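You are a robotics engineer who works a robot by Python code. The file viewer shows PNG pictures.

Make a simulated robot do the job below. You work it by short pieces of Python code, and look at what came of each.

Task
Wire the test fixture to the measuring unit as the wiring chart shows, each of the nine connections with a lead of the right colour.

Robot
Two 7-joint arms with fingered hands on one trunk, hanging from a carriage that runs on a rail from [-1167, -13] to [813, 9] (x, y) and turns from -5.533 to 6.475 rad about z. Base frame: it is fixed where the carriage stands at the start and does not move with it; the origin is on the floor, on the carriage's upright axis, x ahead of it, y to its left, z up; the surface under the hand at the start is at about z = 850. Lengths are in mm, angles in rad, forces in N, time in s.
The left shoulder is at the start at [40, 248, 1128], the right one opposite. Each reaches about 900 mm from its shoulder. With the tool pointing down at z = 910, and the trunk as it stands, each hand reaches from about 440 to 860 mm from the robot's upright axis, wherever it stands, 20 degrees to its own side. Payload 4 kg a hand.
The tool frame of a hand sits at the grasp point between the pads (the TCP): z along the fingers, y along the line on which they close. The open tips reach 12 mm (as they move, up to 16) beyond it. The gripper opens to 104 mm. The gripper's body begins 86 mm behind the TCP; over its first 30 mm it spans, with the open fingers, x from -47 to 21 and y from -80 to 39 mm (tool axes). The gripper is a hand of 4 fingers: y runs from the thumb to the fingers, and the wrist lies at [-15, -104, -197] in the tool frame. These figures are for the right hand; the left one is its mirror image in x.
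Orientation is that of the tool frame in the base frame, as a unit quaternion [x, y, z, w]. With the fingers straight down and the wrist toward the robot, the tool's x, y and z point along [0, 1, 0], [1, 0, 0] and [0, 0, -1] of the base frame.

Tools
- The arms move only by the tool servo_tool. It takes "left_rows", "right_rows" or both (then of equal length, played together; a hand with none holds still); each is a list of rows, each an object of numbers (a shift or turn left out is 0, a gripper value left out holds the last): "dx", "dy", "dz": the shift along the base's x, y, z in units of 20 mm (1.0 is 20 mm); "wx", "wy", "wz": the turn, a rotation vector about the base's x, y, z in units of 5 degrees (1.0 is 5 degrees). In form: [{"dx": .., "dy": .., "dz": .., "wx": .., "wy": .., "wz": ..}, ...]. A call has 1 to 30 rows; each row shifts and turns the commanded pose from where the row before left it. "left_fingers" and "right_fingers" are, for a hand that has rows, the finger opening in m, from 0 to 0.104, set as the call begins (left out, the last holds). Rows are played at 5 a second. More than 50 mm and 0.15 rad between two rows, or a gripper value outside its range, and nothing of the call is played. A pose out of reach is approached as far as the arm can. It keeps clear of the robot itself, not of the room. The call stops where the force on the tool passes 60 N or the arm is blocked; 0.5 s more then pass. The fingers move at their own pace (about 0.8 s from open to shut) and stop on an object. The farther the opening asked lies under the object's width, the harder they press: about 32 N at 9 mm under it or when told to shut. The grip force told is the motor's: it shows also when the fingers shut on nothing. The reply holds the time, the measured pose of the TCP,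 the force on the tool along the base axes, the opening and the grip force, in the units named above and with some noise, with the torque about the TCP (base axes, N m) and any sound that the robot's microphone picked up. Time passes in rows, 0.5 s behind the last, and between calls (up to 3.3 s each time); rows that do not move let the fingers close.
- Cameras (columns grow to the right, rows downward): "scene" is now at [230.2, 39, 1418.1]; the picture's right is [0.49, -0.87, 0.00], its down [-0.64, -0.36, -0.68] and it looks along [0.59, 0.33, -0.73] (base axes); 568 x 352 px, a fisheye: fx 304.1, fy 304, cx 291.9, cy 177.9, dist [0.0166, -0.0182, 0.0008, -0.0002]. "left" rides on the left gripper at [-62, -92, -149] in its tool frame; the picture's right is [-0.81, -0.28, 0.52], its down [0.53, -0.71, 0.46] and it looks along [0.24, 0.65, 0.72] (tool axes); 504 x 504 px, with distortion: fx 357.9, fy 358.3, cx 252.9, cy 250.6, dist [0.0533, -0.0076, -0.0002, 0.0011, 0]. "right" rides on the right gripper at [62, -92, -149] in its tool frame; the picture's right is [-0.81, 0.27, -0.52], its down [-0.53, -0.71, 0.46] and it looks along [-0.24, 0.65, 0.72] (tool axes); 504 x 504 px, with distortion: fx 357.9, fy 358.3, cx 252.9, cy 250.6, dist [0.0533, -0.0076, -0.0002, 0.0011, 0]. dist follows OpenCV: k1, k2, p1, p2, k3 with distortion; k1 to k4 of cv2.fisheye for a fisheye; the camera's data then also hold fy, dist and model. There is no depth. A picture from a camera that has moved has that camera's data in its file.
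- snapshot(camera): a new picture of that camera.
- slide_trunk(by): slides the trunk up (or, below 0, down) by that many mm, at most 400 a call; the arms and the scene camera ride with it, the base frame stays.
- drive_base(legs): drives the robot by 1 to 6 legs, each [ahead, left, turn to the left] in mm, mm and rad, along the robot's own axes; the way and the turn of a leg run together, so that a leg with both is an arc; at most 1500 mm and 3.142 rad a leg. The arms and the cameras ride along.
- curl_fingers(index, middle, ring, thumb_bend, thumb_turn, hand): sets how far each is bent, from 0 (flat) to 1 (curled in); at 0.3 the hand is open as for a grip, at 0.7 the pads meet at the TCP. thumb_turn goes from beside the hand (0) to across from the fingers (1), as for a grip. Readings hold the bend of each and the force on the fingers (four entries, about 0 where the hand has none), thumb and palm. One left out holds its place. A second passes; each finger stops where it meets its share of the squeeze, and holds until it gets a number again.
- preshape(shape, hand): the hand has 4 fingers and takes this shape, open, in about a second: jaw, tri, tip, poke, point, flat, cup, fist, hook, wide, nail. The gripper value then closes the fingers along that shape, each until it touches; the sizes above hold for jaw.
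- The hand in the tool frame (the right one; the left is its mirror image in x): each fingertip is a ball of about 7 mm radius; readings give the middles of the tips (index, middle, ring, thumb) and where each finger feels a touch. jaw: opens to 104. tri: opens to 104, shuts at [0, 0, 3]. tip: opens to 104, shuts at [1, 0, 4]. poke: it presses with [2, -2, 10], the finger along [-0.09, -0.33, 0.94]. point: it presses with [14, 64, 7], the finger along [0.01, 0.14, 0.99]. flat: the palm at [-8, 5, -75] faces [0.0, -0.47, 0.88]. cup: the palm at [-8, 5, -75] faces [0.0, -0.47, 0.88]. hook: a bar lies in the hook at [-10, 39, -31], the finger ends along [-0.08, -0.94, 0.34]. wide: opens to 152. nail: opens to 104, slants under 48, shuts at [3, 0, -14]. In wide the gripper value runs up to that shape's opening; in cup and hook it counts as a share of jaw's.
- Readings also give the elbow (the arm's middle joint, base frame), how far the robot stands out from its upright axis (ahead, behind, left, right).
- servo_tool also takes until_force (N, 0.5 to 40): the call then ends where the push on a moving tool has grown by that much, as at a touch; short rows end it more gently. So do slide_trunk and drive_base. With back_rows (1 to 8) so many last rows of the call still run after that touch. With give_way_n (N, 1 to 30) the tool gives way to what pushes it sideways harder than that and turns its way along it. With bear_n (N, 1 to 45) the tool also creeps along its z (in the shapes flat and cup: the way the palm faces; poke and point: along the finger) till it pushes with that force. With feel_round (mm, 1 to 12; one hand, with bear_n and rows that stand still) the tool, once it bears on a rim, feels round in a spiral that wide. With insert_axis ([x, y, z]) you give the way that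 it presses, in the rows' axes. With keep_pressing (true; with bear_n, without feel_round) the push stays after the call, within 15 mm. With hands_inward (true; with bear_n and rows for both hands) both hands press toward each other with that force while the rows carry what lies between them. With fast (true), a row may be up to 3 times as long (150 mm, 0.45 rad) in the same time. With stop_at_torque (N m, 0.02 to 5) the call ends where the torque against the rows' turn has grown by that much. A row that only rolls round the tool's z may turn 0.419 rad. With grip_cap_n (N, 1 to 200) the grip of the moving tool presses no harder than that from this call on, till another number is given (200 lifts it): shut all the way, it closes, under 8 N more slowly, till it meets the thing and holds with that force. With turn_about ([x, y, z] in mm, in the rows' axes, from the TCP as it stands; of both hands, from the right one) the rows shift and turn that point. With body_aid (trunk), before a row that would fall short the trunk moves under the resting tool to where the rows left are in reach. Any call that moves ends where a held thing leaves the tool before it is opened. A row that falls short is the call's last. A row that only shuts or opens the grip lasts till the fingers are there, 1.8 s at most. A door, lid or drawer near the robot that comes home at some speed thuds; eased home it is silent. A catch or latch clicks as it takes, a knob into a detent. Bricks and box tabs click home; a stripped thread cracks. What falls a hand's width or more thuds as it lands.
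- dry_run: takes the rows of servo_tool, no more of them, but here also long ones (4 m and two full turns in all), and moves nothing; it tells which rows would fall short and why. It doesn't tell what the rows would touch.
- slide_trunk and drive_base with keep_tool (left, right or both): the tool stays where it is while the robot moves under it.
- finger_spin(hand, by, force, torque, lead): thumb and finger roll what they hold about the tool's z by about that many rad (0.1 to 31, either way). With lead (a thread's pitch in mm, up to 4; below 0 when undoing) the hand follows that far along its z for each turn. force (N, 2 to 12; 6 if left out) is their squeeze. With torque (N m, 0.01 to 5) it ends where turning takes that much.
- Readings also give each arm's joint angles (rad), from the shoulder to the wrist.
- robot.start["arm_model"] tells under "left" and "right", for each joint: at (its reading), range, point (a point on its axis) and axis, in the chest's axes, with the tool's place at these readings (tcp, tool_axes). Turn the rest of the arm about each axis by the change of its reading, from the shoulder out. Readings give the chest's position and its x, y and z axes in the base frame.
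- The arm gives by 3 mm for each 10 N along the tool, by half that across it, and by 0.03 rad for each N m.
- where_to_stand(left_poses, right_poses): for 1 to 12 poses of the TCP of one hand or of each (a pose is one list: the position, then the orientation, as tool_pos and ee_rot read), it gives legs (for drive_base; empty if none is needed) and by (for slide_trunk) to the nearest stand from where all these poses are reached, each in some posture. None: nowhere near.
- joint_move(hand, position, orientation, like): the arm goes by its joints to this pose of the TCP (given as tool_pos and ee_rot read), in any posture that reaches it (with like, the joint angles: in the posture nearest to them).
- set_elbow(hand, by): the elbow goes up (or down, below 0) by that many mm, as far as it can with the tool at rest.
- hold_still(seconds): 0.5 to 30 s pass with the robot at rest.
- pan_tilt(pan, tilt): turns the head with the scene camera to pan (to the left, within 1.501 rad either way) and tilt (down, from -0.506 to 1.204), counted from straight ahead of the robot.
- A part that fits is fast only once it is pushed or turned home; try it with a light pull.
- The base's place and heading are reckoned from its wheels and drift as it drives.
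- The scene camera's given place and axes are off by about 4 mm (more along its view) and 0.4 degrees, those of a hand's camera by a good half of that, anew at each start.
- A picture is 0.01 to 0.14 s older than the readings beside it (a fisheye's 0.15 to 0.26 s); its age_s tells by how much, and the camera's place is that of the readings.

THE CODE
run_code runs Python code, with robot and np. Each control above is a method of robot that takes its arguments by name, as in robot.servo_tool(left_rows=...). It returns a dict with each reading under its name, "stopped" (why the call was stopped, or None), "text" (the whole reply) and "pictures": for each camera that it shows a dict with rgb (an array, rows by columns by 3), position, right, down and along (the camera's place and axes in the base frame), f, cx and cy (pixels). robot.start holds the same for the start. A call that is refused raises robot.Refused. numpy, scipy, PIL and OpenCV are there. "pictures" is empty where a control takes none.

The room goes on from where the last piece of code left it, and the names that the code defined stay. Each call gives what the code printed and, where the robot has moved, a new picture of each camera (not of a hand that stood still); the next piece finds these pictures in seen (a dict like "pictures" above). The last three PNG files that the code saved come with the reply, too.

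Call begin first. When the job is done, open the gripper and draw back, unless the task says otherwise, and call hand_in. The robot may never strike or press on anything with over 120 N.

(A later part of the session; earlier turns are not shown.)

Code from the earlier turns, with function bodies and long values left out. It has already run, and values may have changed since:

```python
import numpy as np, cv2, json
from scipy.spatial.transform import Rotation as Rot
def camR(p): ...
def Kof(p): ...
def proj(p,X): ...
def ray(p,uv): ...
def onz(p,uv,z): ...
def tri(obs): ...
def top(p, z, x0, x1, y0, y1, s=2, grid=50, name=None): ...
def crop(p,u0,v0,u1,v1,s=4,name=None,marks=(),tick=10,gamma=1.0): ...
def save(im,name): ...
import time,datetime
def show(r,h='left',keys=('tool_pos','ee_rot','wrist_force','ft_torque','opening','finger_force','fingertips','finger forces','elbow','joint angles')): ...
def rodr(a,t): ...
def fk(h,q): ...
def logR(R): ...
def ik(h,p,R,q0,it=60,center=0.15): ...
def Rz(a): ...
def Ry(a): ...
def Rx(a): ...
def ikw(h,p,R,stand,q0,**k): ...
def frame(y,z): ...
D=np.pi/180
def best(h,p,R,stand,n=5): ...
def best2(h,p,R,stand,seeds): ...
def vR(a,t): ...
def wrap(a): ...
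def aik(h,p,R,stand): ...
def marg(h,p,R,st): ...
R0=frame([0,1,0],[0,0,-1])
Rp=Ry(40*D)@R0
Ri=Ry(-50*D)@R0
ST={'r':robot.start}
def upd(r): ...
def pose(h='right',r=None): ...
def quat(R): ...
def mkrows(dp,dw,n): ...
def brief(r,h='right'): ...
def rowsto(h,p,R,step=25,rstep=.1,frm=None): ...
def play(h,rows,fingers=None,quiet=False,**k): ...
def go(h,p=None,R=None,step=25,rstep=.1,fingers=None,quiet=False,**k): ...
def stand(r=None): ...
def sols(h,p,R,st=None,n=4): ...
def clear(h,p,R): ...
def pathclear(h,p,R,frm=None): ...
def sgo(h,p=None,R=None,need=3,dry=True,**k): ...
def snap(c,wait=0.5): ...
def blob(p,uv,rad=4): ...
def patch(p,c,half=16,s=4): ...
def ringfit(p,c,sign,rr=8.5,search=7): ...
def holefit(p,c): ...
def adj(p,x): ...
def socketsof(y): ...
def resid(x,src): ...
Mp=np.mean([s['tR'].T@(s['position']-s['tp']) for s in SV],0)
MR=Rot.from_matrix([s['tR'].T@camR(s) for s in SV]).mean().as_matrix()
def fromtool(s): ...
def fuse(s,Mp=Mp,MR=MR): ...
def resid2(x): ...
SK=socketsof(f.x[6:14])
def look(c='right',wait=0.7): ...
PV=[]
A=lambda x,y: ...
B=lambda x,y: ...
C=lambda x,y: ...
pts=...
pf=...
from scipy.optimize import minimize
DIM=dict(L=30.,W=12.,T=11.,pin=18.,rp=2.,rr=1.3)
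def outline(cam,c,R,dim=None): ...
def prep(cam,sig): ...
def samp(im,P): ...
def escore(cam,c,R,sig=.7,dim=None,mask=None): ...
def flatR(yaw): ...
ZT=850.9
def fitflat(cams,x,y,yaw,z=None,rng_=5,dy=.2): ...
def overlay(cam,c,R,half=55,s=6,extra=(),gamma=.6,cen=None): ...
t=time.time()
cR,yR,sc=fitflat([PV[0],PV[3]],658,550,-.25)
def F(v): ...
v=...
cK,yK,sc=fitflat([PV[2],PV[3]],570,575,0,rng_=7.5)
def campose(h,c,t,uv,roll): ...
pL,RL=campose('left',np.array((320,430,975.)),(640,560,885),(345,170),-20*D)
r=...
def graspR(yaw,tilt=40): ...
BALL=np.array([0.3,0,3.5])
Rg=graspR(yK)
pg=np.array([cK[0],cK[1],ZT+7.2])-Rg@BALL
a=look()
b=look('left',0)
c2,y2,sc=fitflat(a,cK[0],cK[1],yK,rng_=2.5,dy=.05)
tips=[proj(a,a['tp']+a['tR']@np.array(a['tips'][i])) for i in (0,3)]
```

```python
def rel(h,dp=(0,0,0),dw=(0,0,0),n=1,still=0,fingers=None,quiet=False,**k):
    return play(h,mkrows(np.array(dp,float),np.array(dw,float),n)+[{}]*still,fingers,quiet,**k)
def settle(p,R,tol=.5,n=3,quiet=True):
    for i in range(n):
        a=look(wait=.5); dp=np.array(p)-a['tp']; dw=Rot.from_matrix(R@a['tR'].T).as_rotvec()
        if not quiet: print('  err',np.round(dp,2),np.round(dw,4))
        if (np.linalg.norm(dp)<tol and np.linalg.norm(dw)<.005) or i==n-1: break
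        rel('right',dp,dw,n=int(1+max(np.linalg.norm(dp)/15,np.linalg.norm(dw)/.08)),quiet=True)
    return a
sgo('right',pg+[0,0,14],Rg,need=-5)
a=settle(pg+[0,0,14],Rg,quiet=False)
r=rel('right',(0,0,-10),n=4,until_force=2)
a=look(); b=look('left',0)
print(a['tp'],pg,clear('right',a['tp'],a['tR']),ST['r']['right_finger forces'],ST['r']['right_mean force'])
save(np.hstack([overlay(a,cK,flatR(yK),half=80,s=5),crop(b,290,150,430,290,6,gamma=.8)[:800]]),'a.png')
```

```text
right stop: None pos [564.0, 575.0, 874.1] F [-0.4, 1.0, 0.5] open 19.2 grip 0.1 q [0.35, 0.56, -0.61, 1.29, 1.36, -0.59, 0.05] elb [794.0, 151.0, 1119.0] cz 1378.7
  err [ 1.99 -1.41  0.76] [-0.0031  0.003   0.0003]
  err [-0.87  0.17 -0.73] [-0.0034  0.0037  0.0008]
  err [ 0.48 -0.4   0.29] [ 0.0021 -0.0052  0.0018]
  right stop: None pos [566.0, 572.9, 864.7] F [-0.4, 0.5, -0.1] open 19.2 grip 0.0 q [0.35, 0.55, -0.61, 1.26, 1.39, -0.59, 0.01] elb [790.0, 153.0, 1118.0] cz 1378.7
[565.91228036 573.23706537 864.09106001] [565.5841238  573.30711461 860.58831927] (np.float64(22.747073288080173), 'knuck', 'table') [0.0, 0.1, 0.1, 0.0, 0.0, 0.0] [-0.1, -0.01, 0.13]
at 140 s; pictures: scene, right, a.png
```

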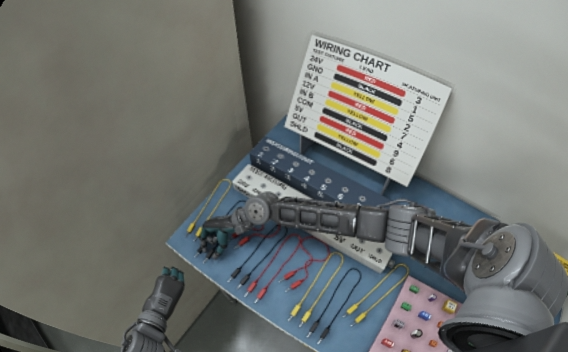

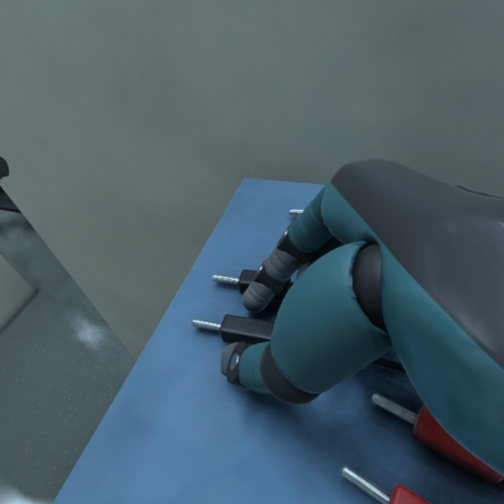

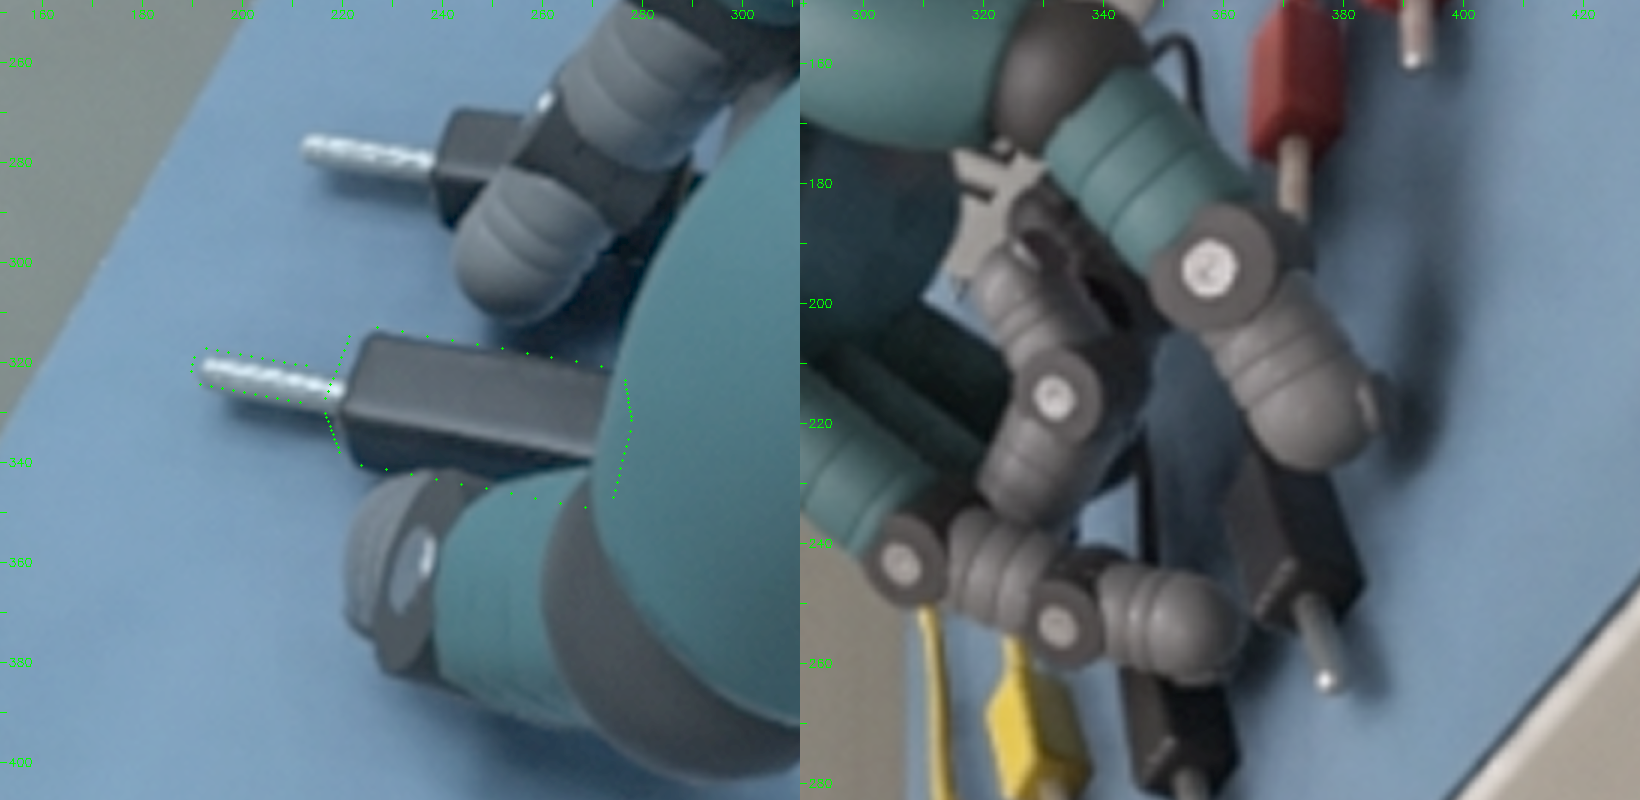

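```python
for i in range(5):
    r=rel('right',(0,0,-1.2),n=1,still=3,quiet=True)
    print(r['right_tool_pos'],r['right_mean force'],r['right_finger forces'],r['right_ft_torque'],r['right_fingertips'][0],r['right_fingertips'][3])
    if r['right_mean force'][2]>.8: break
print(r['text'])
a=look(); b=look('left',0)
save(np.hstack([overlay(a,cK,flatR(yK),half=80,s=5),crop(b,290,150,430,290,6,gamma=.8)[:800]]),'a.png')
```

```text
[566.9, 573.8, 864.5] [0.11, -0.37, 0.25] [0.1, 0.1, 0.0, 0.0, 0.0, 0.0] [-0.02, 0.01, -0.03] [0.2, 17.3, 3.8] [-0.1, -17.5, 3.3]
[565.6, 571.7, 862.3] [0.19, -0.16, 0.54] [0.4, 0.0, 0.0, 0.0, 0.1, 0.1] [0.03, -0.03, 0.01] [0.1, 16.5, 3.0] [0.0, -18.6, 2.9]
[565.2, 573.9, 862.6] [0.69, -0.94, 2.22] [1.4, 0.1, 0.0, 0.0, 1.2, 0.0] [0.0, 0.01, 0.0] [0.1, 17.7, 3.8] [0.0, -18.6, 2.9]
clock: 142.4
left_tool_pos: [441.6, 569.6, 942.9]
left_ee_rot: [0.61, 0.694, 0.375, -0.077]
left_wrist_force: [0.3, 0.3, -0.2]
left_mean force: [-0.15, -0.15, 0.1]
left_ft_torque: [0.01, -0.02, 0.0]
left_opening: 20.9
left_finger_force: 0.0
left_shape: tip
left_bend: [0.62, 0.93, 0.95, 0.62, 1.0]
left_finger forces: [0.0, 0.0, 0.0, 0.0, 0.1, 0.1]
left_fingertips: [[0.0, 16.9, 3.9], [9.4, -3.7, -46.5], [24.6, -7.3, -54.6], [-0.3, -18.1, 3.1]]
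left_joint angles: [0.808, 0.522, -1.447, 1.457, 0.101, 0.017, 0.19]
left_elbow: [4.9, 273.8, 1176.0]
right_tool_pos: [565.2, 573.9, 862.6]
right_ee_rot: [-0.029, 0.938, -0.012, -0.344]
right_wrist_force: [0.8, -0.9, 2.6]
right_mean force: [0.69, -0.94, 2.22]
right_ft_torque: [0.0, 0.01, 0.0]
right_opening: 20.9
right_finger_force: 0.0
right_shape: tip
right_bend: [0.61, 0.93, 0.95, 0.61, 1.0]
right_finger forces: [1.4, 0.1, 0.0, 0.0, 1.2, 0.0]
right_fingertips: [[0.1, 17.7, 3.8], [-9.1, -2.9, -47.5], [-24.9, -6.7, -55.5], [0.0, -18.6, 2.9]]
right_touch: [[-4.4, 21.7, 6.6], -, -, [-6.0, -20.9, 11.0]]
right_joint angles: [0.347, 0.541, -0.607, 1.244, 1.395, -0.59, -0.007]
right_elbow: [786.4, 151.4, 1115.3]
right joints allow a turn about the tool's z of: [0.0, -0.873]
trunk travel left (down, up): [-499.0, 264.0]
robot x, y, heading: [377.1, 2.4, 1.542]
stands out: [624.0, 94.0, 457.0, 479.0]
chest position: [379.5, 4.7, 1378.7]
chest axes: [[0.0319, 0.9995, 0.0001], [-0.9995, 0.0319, -0.0001], [-0.0001, -0.0001, 1.0]]
head pan, tilt: [-0.948, 0.949]
at 143 s; pictures: scene, right, a.png
```

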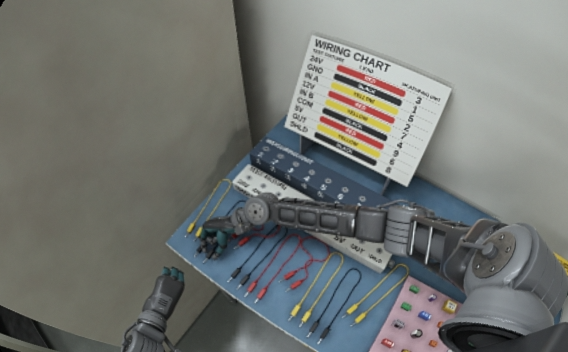

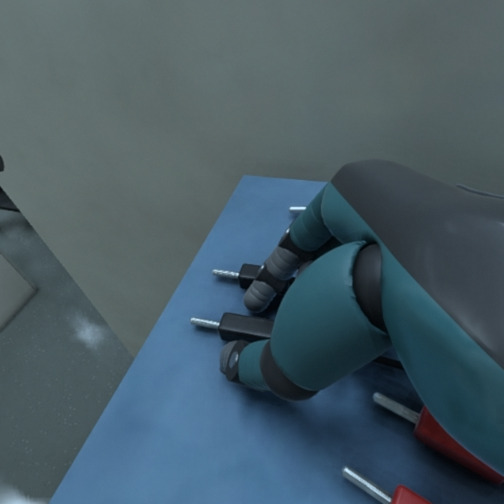

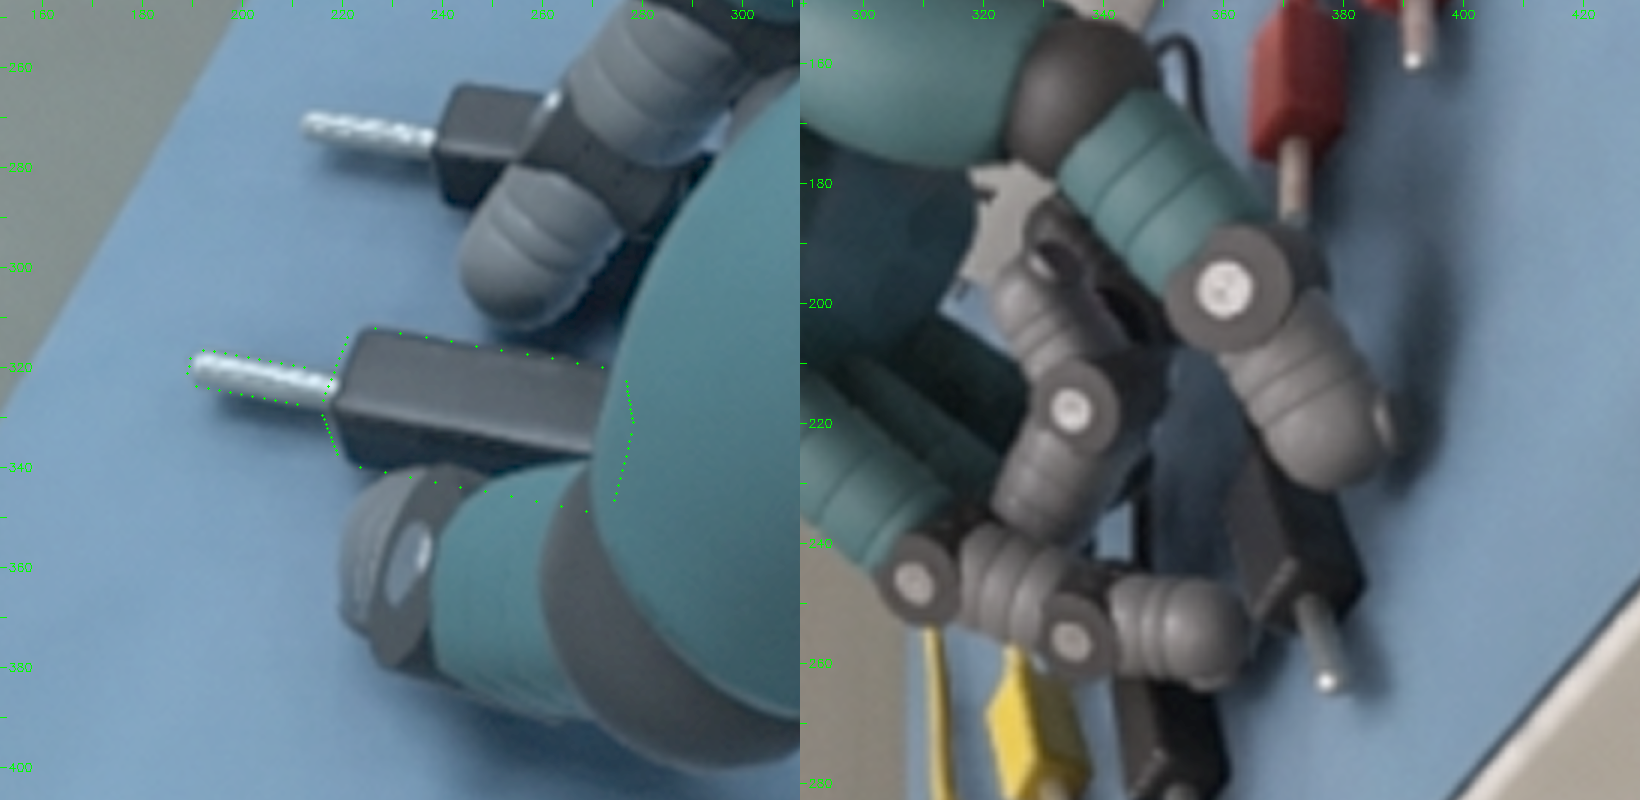

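```python
def fing(r):
    t=[l for l in r['text'].split('\n') if l.startswith('right_touch') or 'sound' in l or 'hear' in l]
    print('   open',r['right_opening'],'grip',r['right_finger_force'],r['right_finger forces'],r['right_fingertips'][0],r['right_fingertips'][3],'F',r.get('right_mean force'),*t)
r=rel('right',(0,0,0),n=6,fingers=0.0,grip_cap_n=15); fing(r)
a0=look(); b0=look('left',0)
r=rel('right',(0,0,20),n=4,still=2); fing(r)
a=look(); b=look('left',0); fing(ST['r'])
hc=a0['tR'].T@(cK-a0['tp']); hR=a0['tR'].T@flatR(yK); print(hc)
save(np.vstack([np.hstack([overlay(a0,cK,flatR(yK),half=60,s=5),crop(b0,310,170,430,290,5,gamma=.8)]),np.hstack([overlay(a,a['tp']+a['tR']@hc,a['tR']@hR,half=60,s=5),crop(b,290,160,410,280,5,gamma=.8)])]),'a.png')
```

```text
right stop: None pos [565.5, 573.4, 862.7] F [0.23, -0.64, 2.11] open 6.0 grip 6.8 q [0.35, 0.54, -0.61, 1.25, 1.4, -0.59, -0.01] elb [786.0, 152.0, 1116.0] cz 1378.7
   open 6.0 grip 6.8 [7.7, 0.0, 0.0, 0.0, 7.9, 0.1] [0.8, 11.5, 3.7] [0.6, -11.0, 2.7] F [0.23, -0.64, 2.11] right_touch: [[0.8, 7.8, 3.3], -, -, [0.3, -5.9, 3.6]]
  right stop: None pos [565.0, 573.3, 882.1] F [-0.23, -0.13, -0.46] open 6.2 grip 6.8 q [0.36, 0.59, -0.63, 1.32, 1.36, -0.59, 0.09] elb [798.0, 152.0, 1122.0] cz 1378.2
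   open 6.2 grip 6.8 [7.2, 0.0, 0.0, 0.0, 7.2, 0.1] [0.8, 11.5, 3.7] [0.6, -11.0, 2.7] F [-0.23, -0.13, -0.46] right_touch: [[0.7, 6.2, 4.0], -, -, [0.8, -6.2, 2.9]]
   open 6.2 grip 6.9 [7.2, 0.0, 0.0, 0.1, 7.2, 0.0] [0.8, 11.5, 3.7] [0.6, -11.0, 2.7] F [0.1, -0.01, -0.46] right_touch: [[-0.4, 5.7, 3.9], -, -, [0.9, -6.0, 2.8]]
[-1.84982071 -0.49503886  5.73055214]
at 148 s; pictures: scene, right, a.png
```

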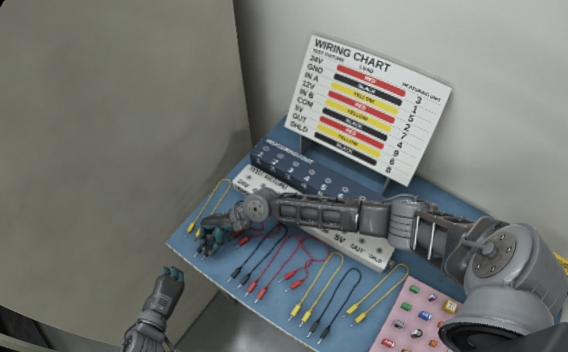

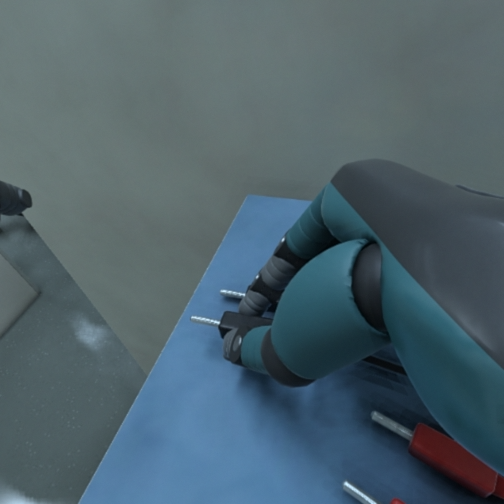

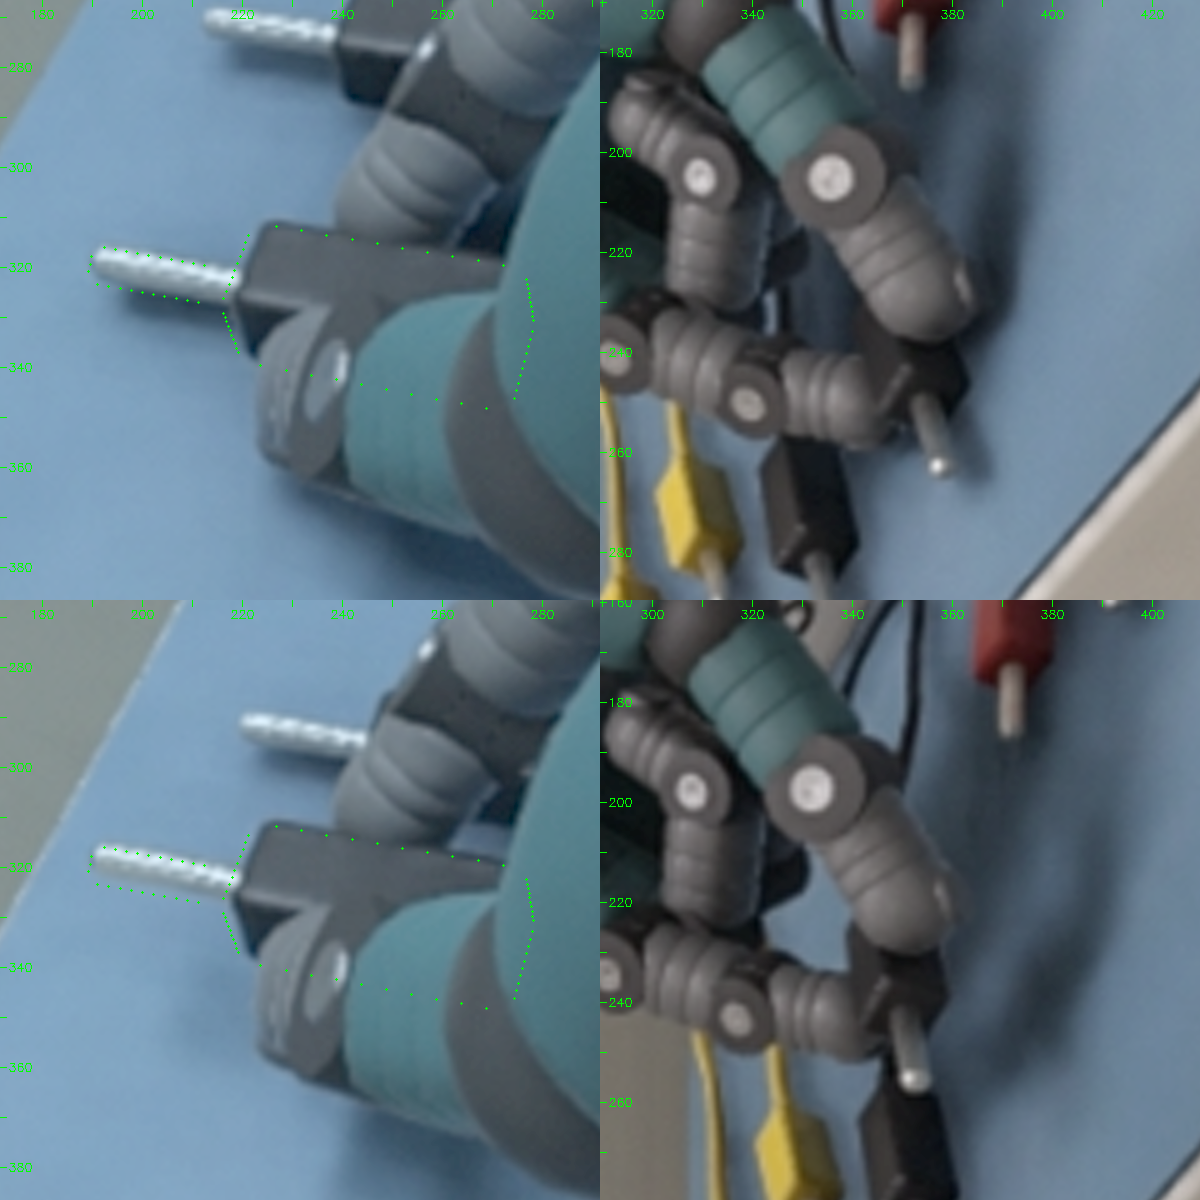

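```python
r=rel('right',(0,0,0),n=4,fingers=0.0,grip_cap_n=30); fing(r)
sgo('right',(650,578,960),Ry(15*D)@R0,step=15,rstep=.07)
sgo('right',(760,590,1000),Ri,step=15,rstep=.07)
a=look(); b=look('left',0); fing(ST['r'])
save(np.hstack([overlay(a,a['tp']+a['tR']@hc,a['tR']@hR,half=60,s=6)]),'a.png')
```

```text
right stop: None pos [565.1, 573.3, 882.0] F [0.02, 0.06, -0.25] open 3.9 grip 13.9 q [0.36, 0.59, -0.63, 1.32, 1.36, -0.59, 0.09] elb [798.0, 152.0, 1122.0] cz 1378.2
   open 3.9 grip 13.9 [13.5, 0.1, 0.0, 0.1, 13.3, 0.1] [3.4, 9.1, 4.6] [4.3, -11.6, 4.1] F [0.02, 0.06, -0.25] right_touch: [[4.2, 5.1, 3.9], -, -, [3.4, -7.0, 5.0]]
  right stop: None pos [650.0, 577.5, 960.2] F [0.2, -0.4, 0.3] open 0.0 grip 13.8 q [0.42, 0.8, -0.64, 1.66, 0.77, -0.88, 0.6] elb [852.0, 148.0, 1170.0] cz 1378.2
  right stop: None pos [760.7, 588.3, 999.4] F [-0.1, -0.7, 0.5] open 0.0 grip 13.6 q [0.67, 0.72, -1.02, 1.63, -0.1, -1.48, 0.49] elb [830.0, 206.0, 1180.0] cz 1378.2
   open 0.0 grip 13.1 [16.8, 0.0, 0.1, 0.1, 16.6, 0.0] [2.5, 2.1, 2.6] [-12.7, -2.2, -0.9] F [-0.01, -0.08, 0.05] right_touch: [[-1.2, 5.0, 5.2], -, -, [-11.0, -1.6, 1.2]]
at 157 s; pictures: scene, right, a.png
```

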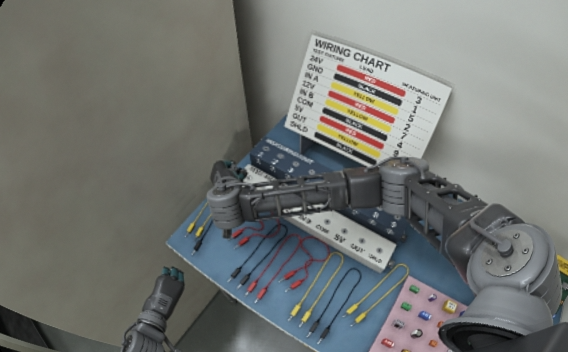

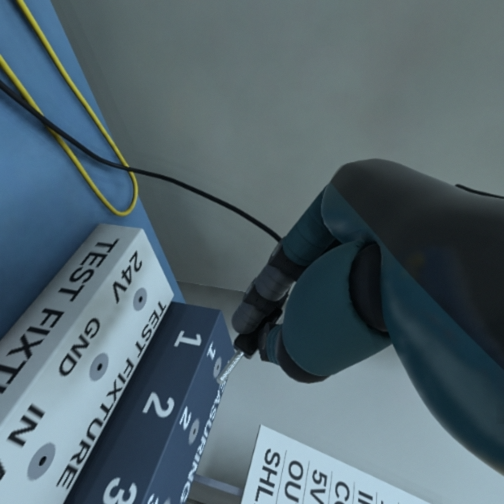

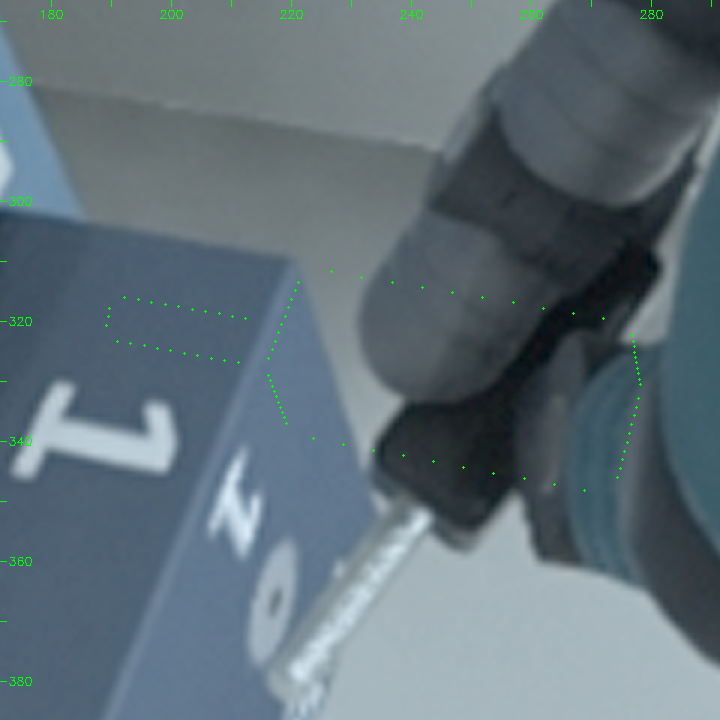

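```python
sgo('right',(660,585,950),Ry(10*D)@R0,step=15,rstep=.07)
sgo('right',(600,580,885),Ry(20*D)@R0,step=15,rstep=.07)
a0=look(); b0=look('left',0); fing(ST['r'])
r=rel('right',(0,0,0),n=6,fingers=0.0,grip_cap_n=12); fing(r)
a=look(); b=look('left',0); fing(ST['r'])
save(np.vstack([np.hstack([crop(a0,190,280,310,400,5,gamma=.6),crop(b0,290,140,410,260,5,gamma=.8)]),np.hstack([crop(a,190,280,310,400,5,gamma=.6),crop(b,290,140,410,260,5,gamma=.8)])]),'a.png')
```

```text
right stop: None pos [659.8, 586.2, 951.2] F [0.0, 0.3, -0.3] open 0.0 grip 13.4 q [0.45, 0.78, -0.66, 1.62, 0.69, -0.9, 0.59] elb [850.0, 156.0, 1167.0] cz 1378.0
  right stop: None pos [599.9, 582.0, 883.0] F [0.1, 0.6, 0.3] open 0.0 grip 13.7 q [0.4, 0.65, -0.72, 1.47, 0.72, -0.71, 0.59] elb [813.0, 158.0, 1136.0] cz 1378.2
   open 0.0 grip 13.5 [17.5, 0.1, 0.0, 0.0, 17.5, 0.0] [2.9, 1.3, 3.7] [-14.4, -2.2, -1.3] F [0.0, -0.27, -0.25] right_touch: [[-1.6, 3.6, 3.9], -, -, [-10.6, -2.0, 1.7]]
  right stop: None pos [600.3, 582.0, 883.2] F [-0.16, -0.06, -0.33] open 0.0 grip 5.6 q [0.4, 0.65, -0.72, 1.47, 0.72, -0.71, 0.59] elb [813.0, 158.0, 1136.0] cz 1378.2
   open 0.0 grip 5.6 [7.6, 0.1, 0.0, 0.0, 7.6, 0.0] [1.9, 5.5, 4.2] [-7.8, -8.0, 2.0] F [-0.16, -0.06, -0.33] right_touch: [[1.4, 5.6, 4.1], -, -, [-7.2, -4.1, 3.1]]
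   open 0.0 grip 5.4 [7.1, 0.0, 0.0, 0.0, 7.1, 0.0] [1.9, 5.5, 4.2] [-9.7, -8.1, 1.7] F [-0.21, -0.2, 0.02] right_touch: [[2.0, 4.3, 3.7], -, -, [-7.1, -4.0, 2.8]]
at 166 s; pictures: scene, right, a.png
```

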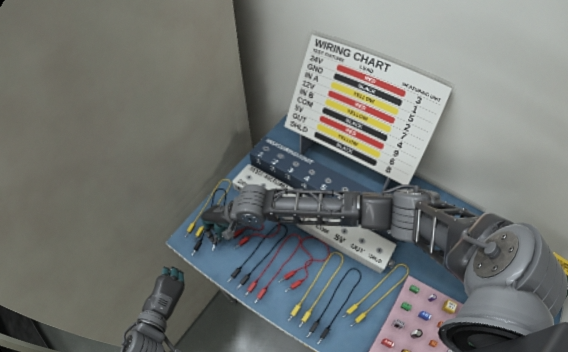

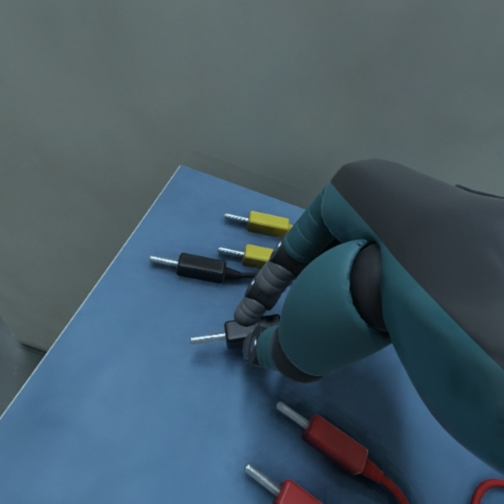

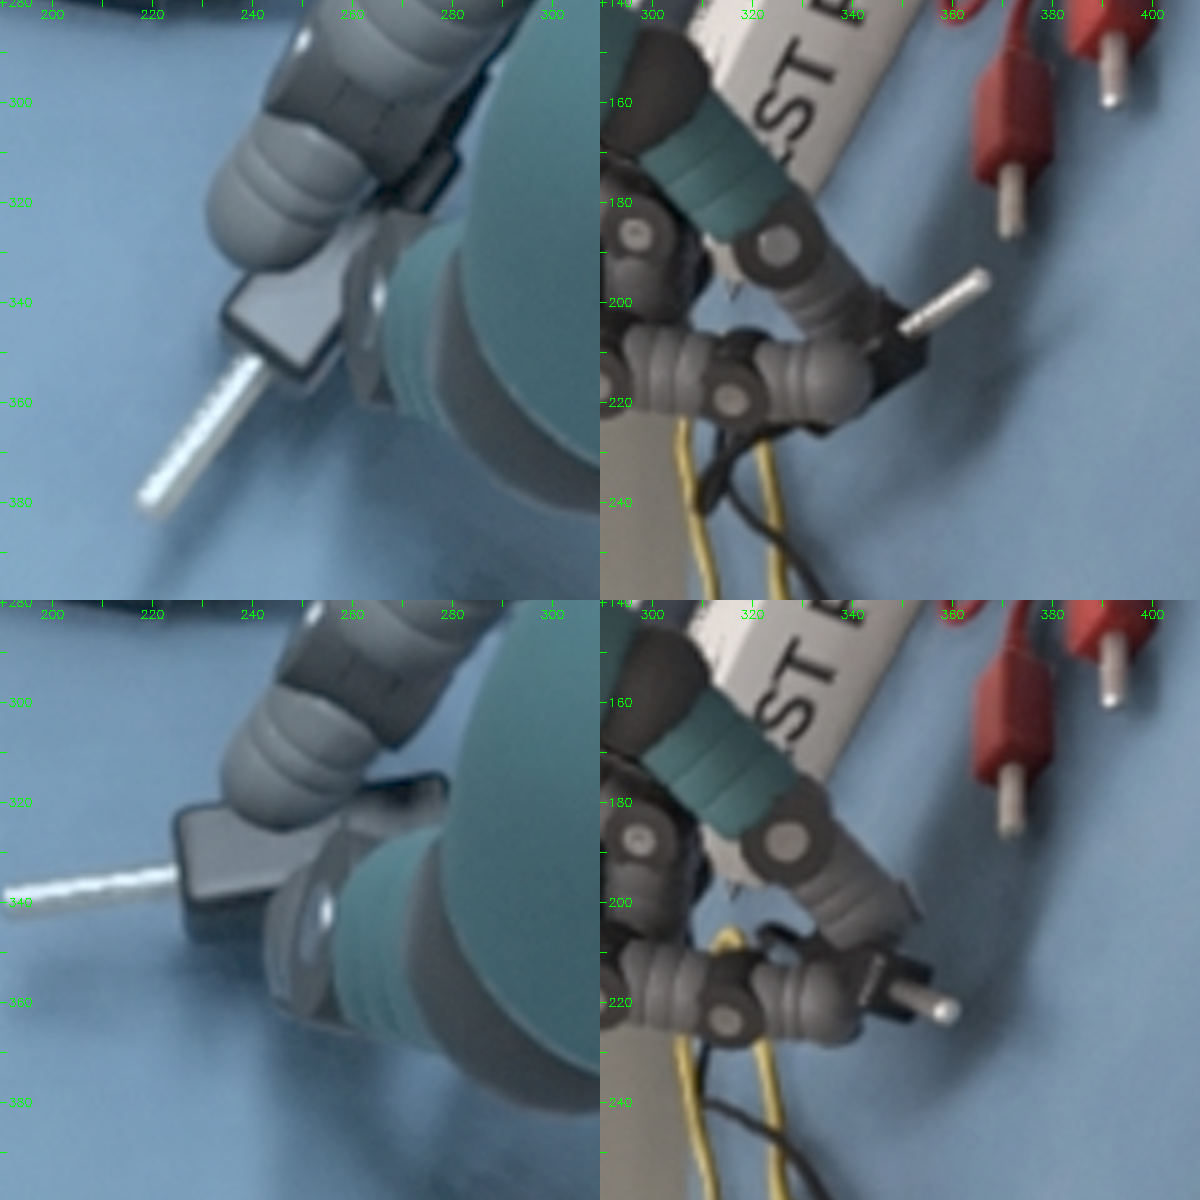

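```python
sgo('right',(590,580,880),Rz(-15*D)@Rp,step=10,rstep=.07,need=-5)
r=rel('right',(0,0,-14),n=6,until_force=1.5); fing(r)
r=rel('right',n=4,fingers=0.021); fing(r)
r=rel('right',(5,0,35),n=3)
sgo('right',(640,545,910),Rp)
a=look(); b=look('left',0)
save(np.hstack([top(a,856.5,530,720,500,700,4,grid=20)]),'a.png')
```

```text
right stop: None pos [589.7, 577.7, 880.2] F [0.4, 0.2, -0.6] open 0.0 grip 5.6 q [0.22, 0.6, -0.56, 1.46, 0.78, -0.47, 0.77] elb [800.0, 116.0, 1115.0] cz 1378.2
  right stop: stopped in row 6 (right hand): the force on the tool changed by as much as was asked; the commanded pose now lies on the row's line, as far along as the tool got pos [589.9, 578.6, 867.2] F [-0.2, -0.5, -0.2] open 0.0 grip 5.6 q [0.23, 0.59, -0.58, 1.42, 0.8, -0.44, 0.74] elb [801.0, 120.0, 1112.0] cz 1378.2
   open 0.0 grip 5.6 [7.3, 0.0, 0.0, 0.0, 7.8, 0.0] [1.9, 5.5, 4.2] [-7.4, -7.8, 1.7] F None right_touch: [[2.1, 4.8, 3.7], -, -, [-7.0, -4.8, 3.4]]
  right stop: None pos [589.7, 578.5, 867.1] F [-0.06, 0.0, 0.38] open 22.4 grip 0.0 q [0.23, 0.59, -0.58, 1.42, 0.8, -0.44, 0.74] elb [801.0, 120.0, 1112.0] cz 1378.2
   open 22.4 grip 0.0 [0.0, 0.0, 0.0, 0.0, 0.0, 0.1] [-0.2, 18.3, 4.2] [-0.4, -18.9, 2.8] F [-0.06, 0.0, 0.38]
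  right stop: None pos [595.0, 577.8, 903.7] F [0.3, 0.4, 0.5] open 22.4 grip 0.0 q [0.22, 0.63, -0.54, 1.53, 0.78, -0.52, 0.8] elb [811.0, 112.0, 1117.0] cz 1378.2
  right stop: None pos [638.5, 546.2, 909.1] F [-0.1, 0.3, 0.7] open 22.4 grip 0.0 q [0.28, 0.83, -0.65, 1.48, 1.52, -0.52, 0.13] elb [860.0, 117.0, 1163.0] cz 1378.2
at 174 s; pictures: scene, right, a.png
```

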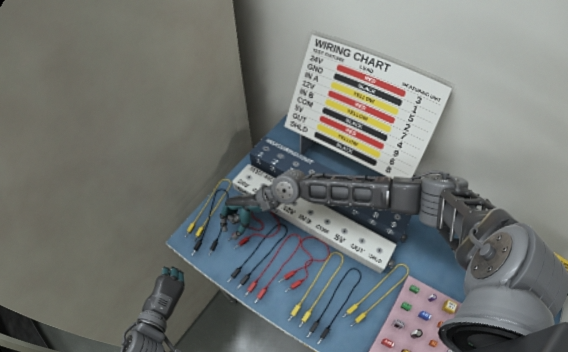

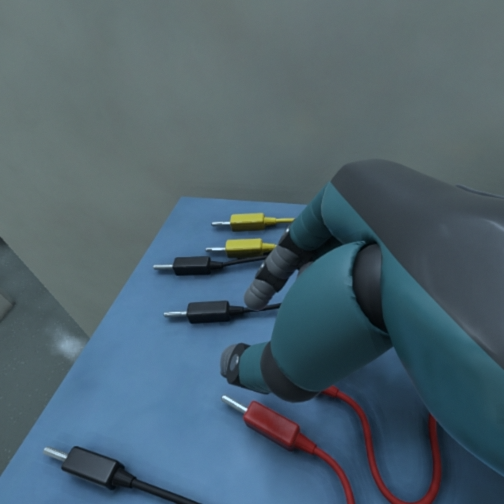

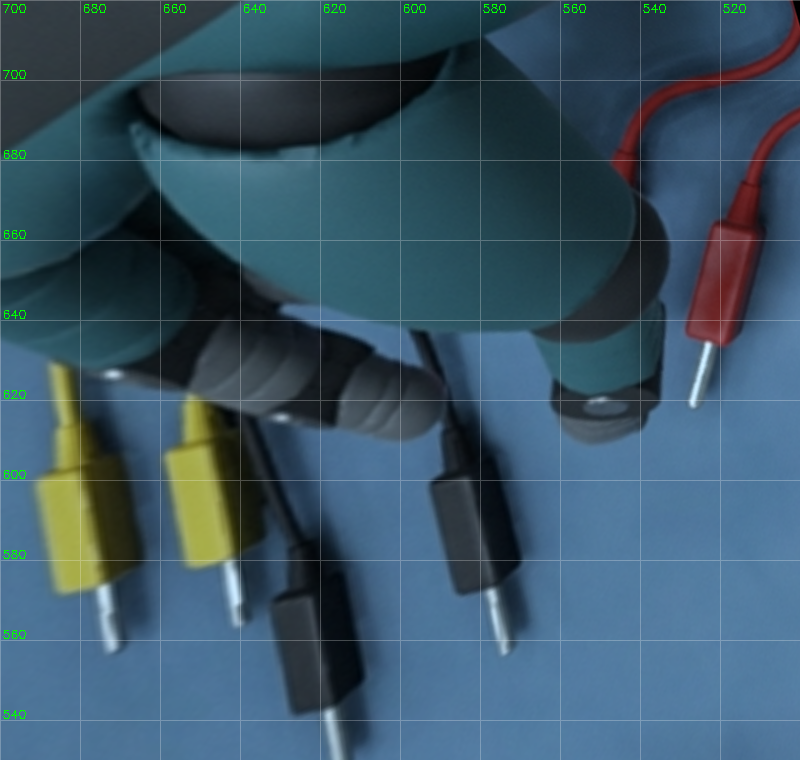

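```python
cK,yK,sc=fitflat(a,588,581,.2); print(cK,yK,sc)
def overview(y,x=800,z=1050,name=None,yr=170):
    sgo('right',(x,y,z),Rx(-25*D)@Ry(-15*D)@R0,quiet=True); o=look()
    if name: top(o,853,500,860,y-yr+30,min(y+yr+30,740),2.5,name=name)
    return o
sgo('right',(680,560,980),R0,quiet=True)
o=overview(560,760,1030,'a.png')
c2,y2,sc=fitflat(o,cK[0],cK[1],yK,rng_=2.5,dy=.05); print(c2,y2,sc)
def descend(c,yaw,tilt=40,along=0,op=0.021,dz=0):
    Rg=graspR(yaw,tilt); g=np.array([c[0],c[1],ZT+8.8+dz])+flatR(yaw)[:,0]*along; pg=g-Rg@BALL
    p0,_=pose()
    sgo('right',pg+[0,0,45],Rg,fingers=op,quiet=True)
    sgo('right',pg+[0,0,12],Rg,need=-5,quiet=True,step=12)
    a=look(); dp=pg+[0,0,12]-a['tp']; dw=Rot.from_matrix(Rg@a['tR'].T).as_rotvec()
    rel('right',dp*.8,dw*.6,quiet=True)
    a=look(); dp=pg-a['tp']; dp[:2]*=.5
    r=rel('right',dp+[0,0,2],n=4,still=3,until_force=4,quiet=True)
    for i in range(6):
        if r['stopped'] or r['right_mean force'][2]>.7: break
        r=rel('right',(0,0,-.8),still=3,quiet=True)
    print('target',np.round(pg,1),'at',r['right_tool_pos']); fing(r)
    return pg,Rg
sgo('right',(640,570,950),Ry(20*D)@R0,quiet=True)
pg,Rg=descend(cK,yK,45)
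a=look(); b=look('left',0)
r=rel('right',n=6,fingers=0.0,grip_cap_n=12); fing(r)
r=rel('right',(0,0,8),n=2,still=2); fing(r)
for i in range(3): r=rel('right',n=12,quiet=True); fing(r)
a1=look(); b1=look('left',0)
save(np.vstack([np.hstack([overlay(a,cK,flatR(yK),half=60,s=5),crop(b,290,150,410,270,5,gamma=.8)]),np.hstack([crop(a1,180,270,300,390,5,gamma=.6),crop(b1,290,150,410,270,5,gamma=.8)])]),'b.png')
```

```text
[589.1484974  580.97422516 856.5       ] 0.24514581583591238 7.391371358224053
[589.7148954 575.6136212 856.5      ] 0.8350541903011652 5.365903075064656
target [591.8 581.6 862. ] at [592.0, 581.5, 862.4]
   open 24.5 grip 0.1 [0.0, 0.1, 0.0, 0.1, 0.1, 0.1] [-0.2, 18.3, 4.2] [-0.1, -17.6, 3.9] F [0.49, -0.23, 0.95]
  right stop: None pos [592.1, 581.6, 862.5] F [-0.13, 0.08, 0.28] open 6.6 grip 5.1 q [0.48, 0.48, -0.55, 0.94, 1.73, -0.86, -0.47] elb [768.0, 192.0, 1126.0] cz 1378.4
   open 6.6 grip 5.1 [5.0, 0.0, 0.0, 0.0, 5.0, 0.0] [0.8, 10.9, 3.6] [0.5, -11.7, 4.1] F [-0.13, 0.08, 0.28] right_touch: [[1.8, 5.5, 3.8], -, -, [0.2, -6.2, 2.7]]
  right stop: None pos [593.1, 581.0, 871.2] F [0.22, 0.17, 0.1] open 6.6 grip 5.6 q [0.47, 0.5, -0.56, 0.98, 1.72, -0.85, -0.43] elb [776.0, 188.0, 1129.0] cz 1378.4
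   open 6.6 grip 5.6 [5.0, 0.1, 0.0, 0.0, 4.9, 0.1] [0.8, 10.9, 3.6] [0.5, -11.7, 4.1] F [0.22, 0.17, 0.1] right_touch: [[1.1, 5.7, 3.4], -, -, [0.4, -5.3, 2.6]]
   open 6.6 grip 5.6 [4.8, 0.0, 0.0, 0.1, 4.9, 0.0] [0.8, 10.9, 3.6] [0.5, -11.7, 4.1] F [0.04, 0.09, 0.05] right_touch: [[1.2, 5.4, 3.8], -, -, [0.4, -6.2, 2.7]]
   open 6.6 grip 5.4 [4.9, 0.0, 0.0, 0.0, 4.9, 0.2] [0.8, 10.9, 3.6] [0.5, -11.7, 4.1] F [0.03, -0.13, -0.23] right_touch: [[0.9, 5.5, 3.9], -, -, [0.5, -6.6, 3.2]]
   open 6.6 grip 5.4 [4.9, 0.1, 0.0, 0.0, 4.9, 0.0] [0.8, 10.9, 3.6] [0.5, -11.7, 4.1] F [0.01, 0.16, -0.15] right_touch: [[1.5, 6.4, 4.3], -, -, [0.5, -6.8, 3.0]]
at 202 s; pictures: scene, right, a.png, b.png
```

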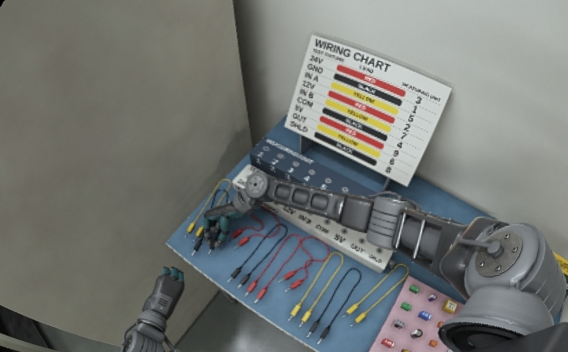

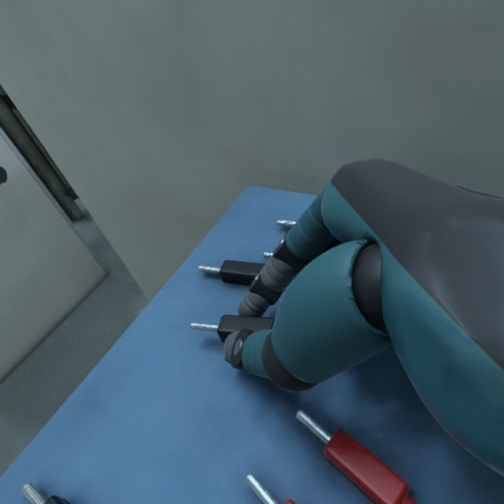

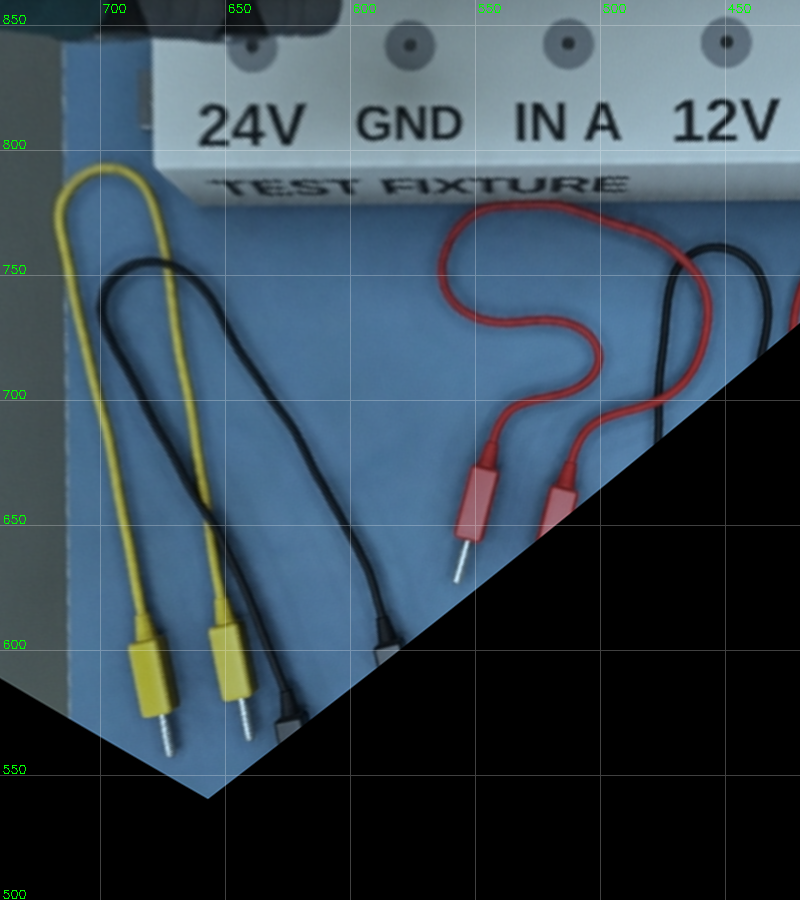

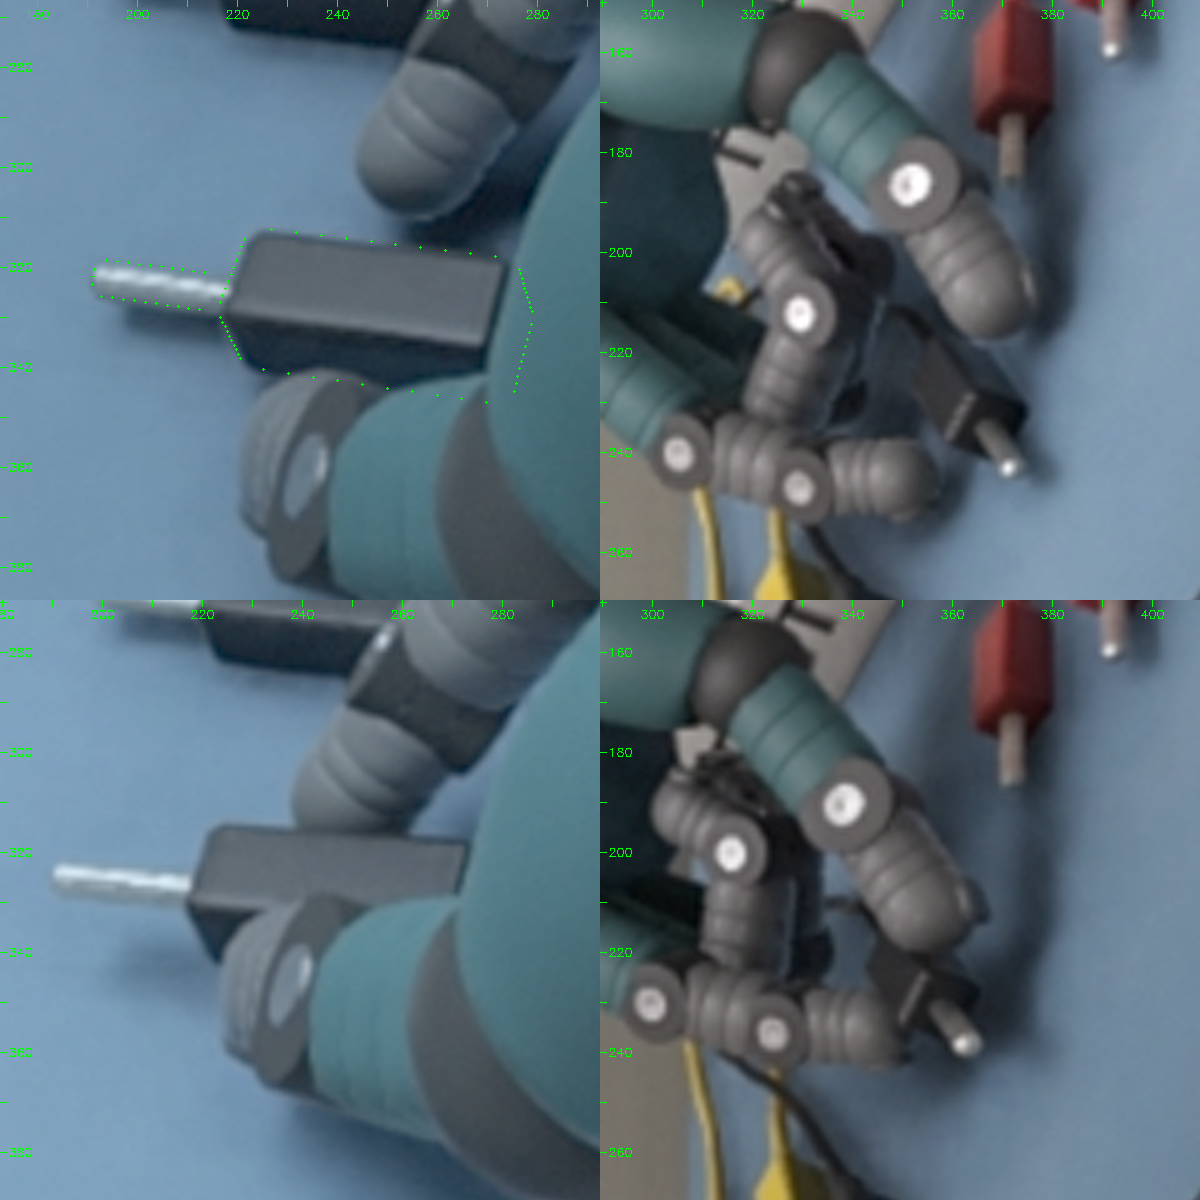

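```python
hc=a['tR'].T@(cK-a['tp']); hR=a['tR'].T@flatR(yK); print(hc,hR[:,0])
def insR(hR,yaw=0):
    R=Rz(yaw)@Ry(-45*D)@R0; d=R@hR[:,0]; k=np.cross(d,[0,0,-1]); 
    return (rodr(k,np.arcsin(np.linalg.norm(k))) if np.linalg.norm(k)>1e-6 else np.eye(3))@R
TIP=lambda hc,hR: hc+hR[:,0]*(DIM['L']/2+DIM['pin'])
RI=insR(hR)
sgo('right',(660,585,960),Ry(15*D)@R0,step=15,rstep=.07,quiet=True)
sgo('right',(780,600,1010),RI,step=15,rstep=.07)
a2=look(); fing(ST['r'])
pt=SK['U1']+[0,0,20]-RI@TIP(hc,hR)
sgo('right',pt+[0,0,15],RI,step=12)
sgo('right',pt,RI,step=12)
a3=look(); b=look('left',0); fing(ST['r'])
save(np.hstack([overlay(a2,a2['tp']+a2['tR']@hc,a2['tR']@hR,half=70,s=6),overlay(a3,a3['tp']+a3['tR']@hc,a3['tR']@hR,half=70,s=6,extra=[proj(a3,SK['U1'])],cen=(205,325))]),'a.png')
save(b['rgb'],'b.png')
```

```text
[-1.78273406 -0.49053282  5.2321714 ] [ 0.70558241 -0.00157447  0.70862612]
  right stop: None pos [779.6, 600.8, 1012.2] F [0.6, 0.8, 0.3] open 6.7 grip 5.3 q [0.74, 0.8, -1.04, 1.63, 0.04, -1.4, 0.54] elb [848.0, 206.0, 1206.0] cz 1378.2
   open 6.8 grip 5.5 [5.1, 0.0, 0.1, 0.0, 5.1, 0.0] [1.5, 9.8, 4.5] [0.0, -11.9, 3.5] F [-0.25, -0.04, -0.08] right_touch: [[1.4, 5.4, 3.6], -, -, [0.3, -6.0, 2.7]]
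  right stop: None pos [912.2, 628.2, 1003.8] F [0.3, 0.1, 0.6] open 6.9 grip 5.3 q [0.76, 0.91, -0.99, 1.4, 0.15, -1.09, 0.42] elb [874.0, 190.0, 1233.0] cz 1378.9
  right stop: None pos [907.9, 628.6, 990.5] F [0.7, -0.2, 0.1] open 6.9 grip 5.2 q [0.75, 0.89, -1.0, 1.37, 0.12, -1.07, 0.44] elb [870.0, 195.0, 1226.0] cz 1378.9
   open 6.9 grip 5.2 [4.6, 0.0, 0.1, 0.0, 4.6, 0.0] [1.5, 9.8, 4.5] [0.0, -11.9, 3.5] F [-0.11, 0.01, -0.07] right_touch: [[1.0, 5.4, 4.0], -, -, [0.8, -5.6, 3.5]]
at 213 s; pictures: scene, right, a.png, b.png
```

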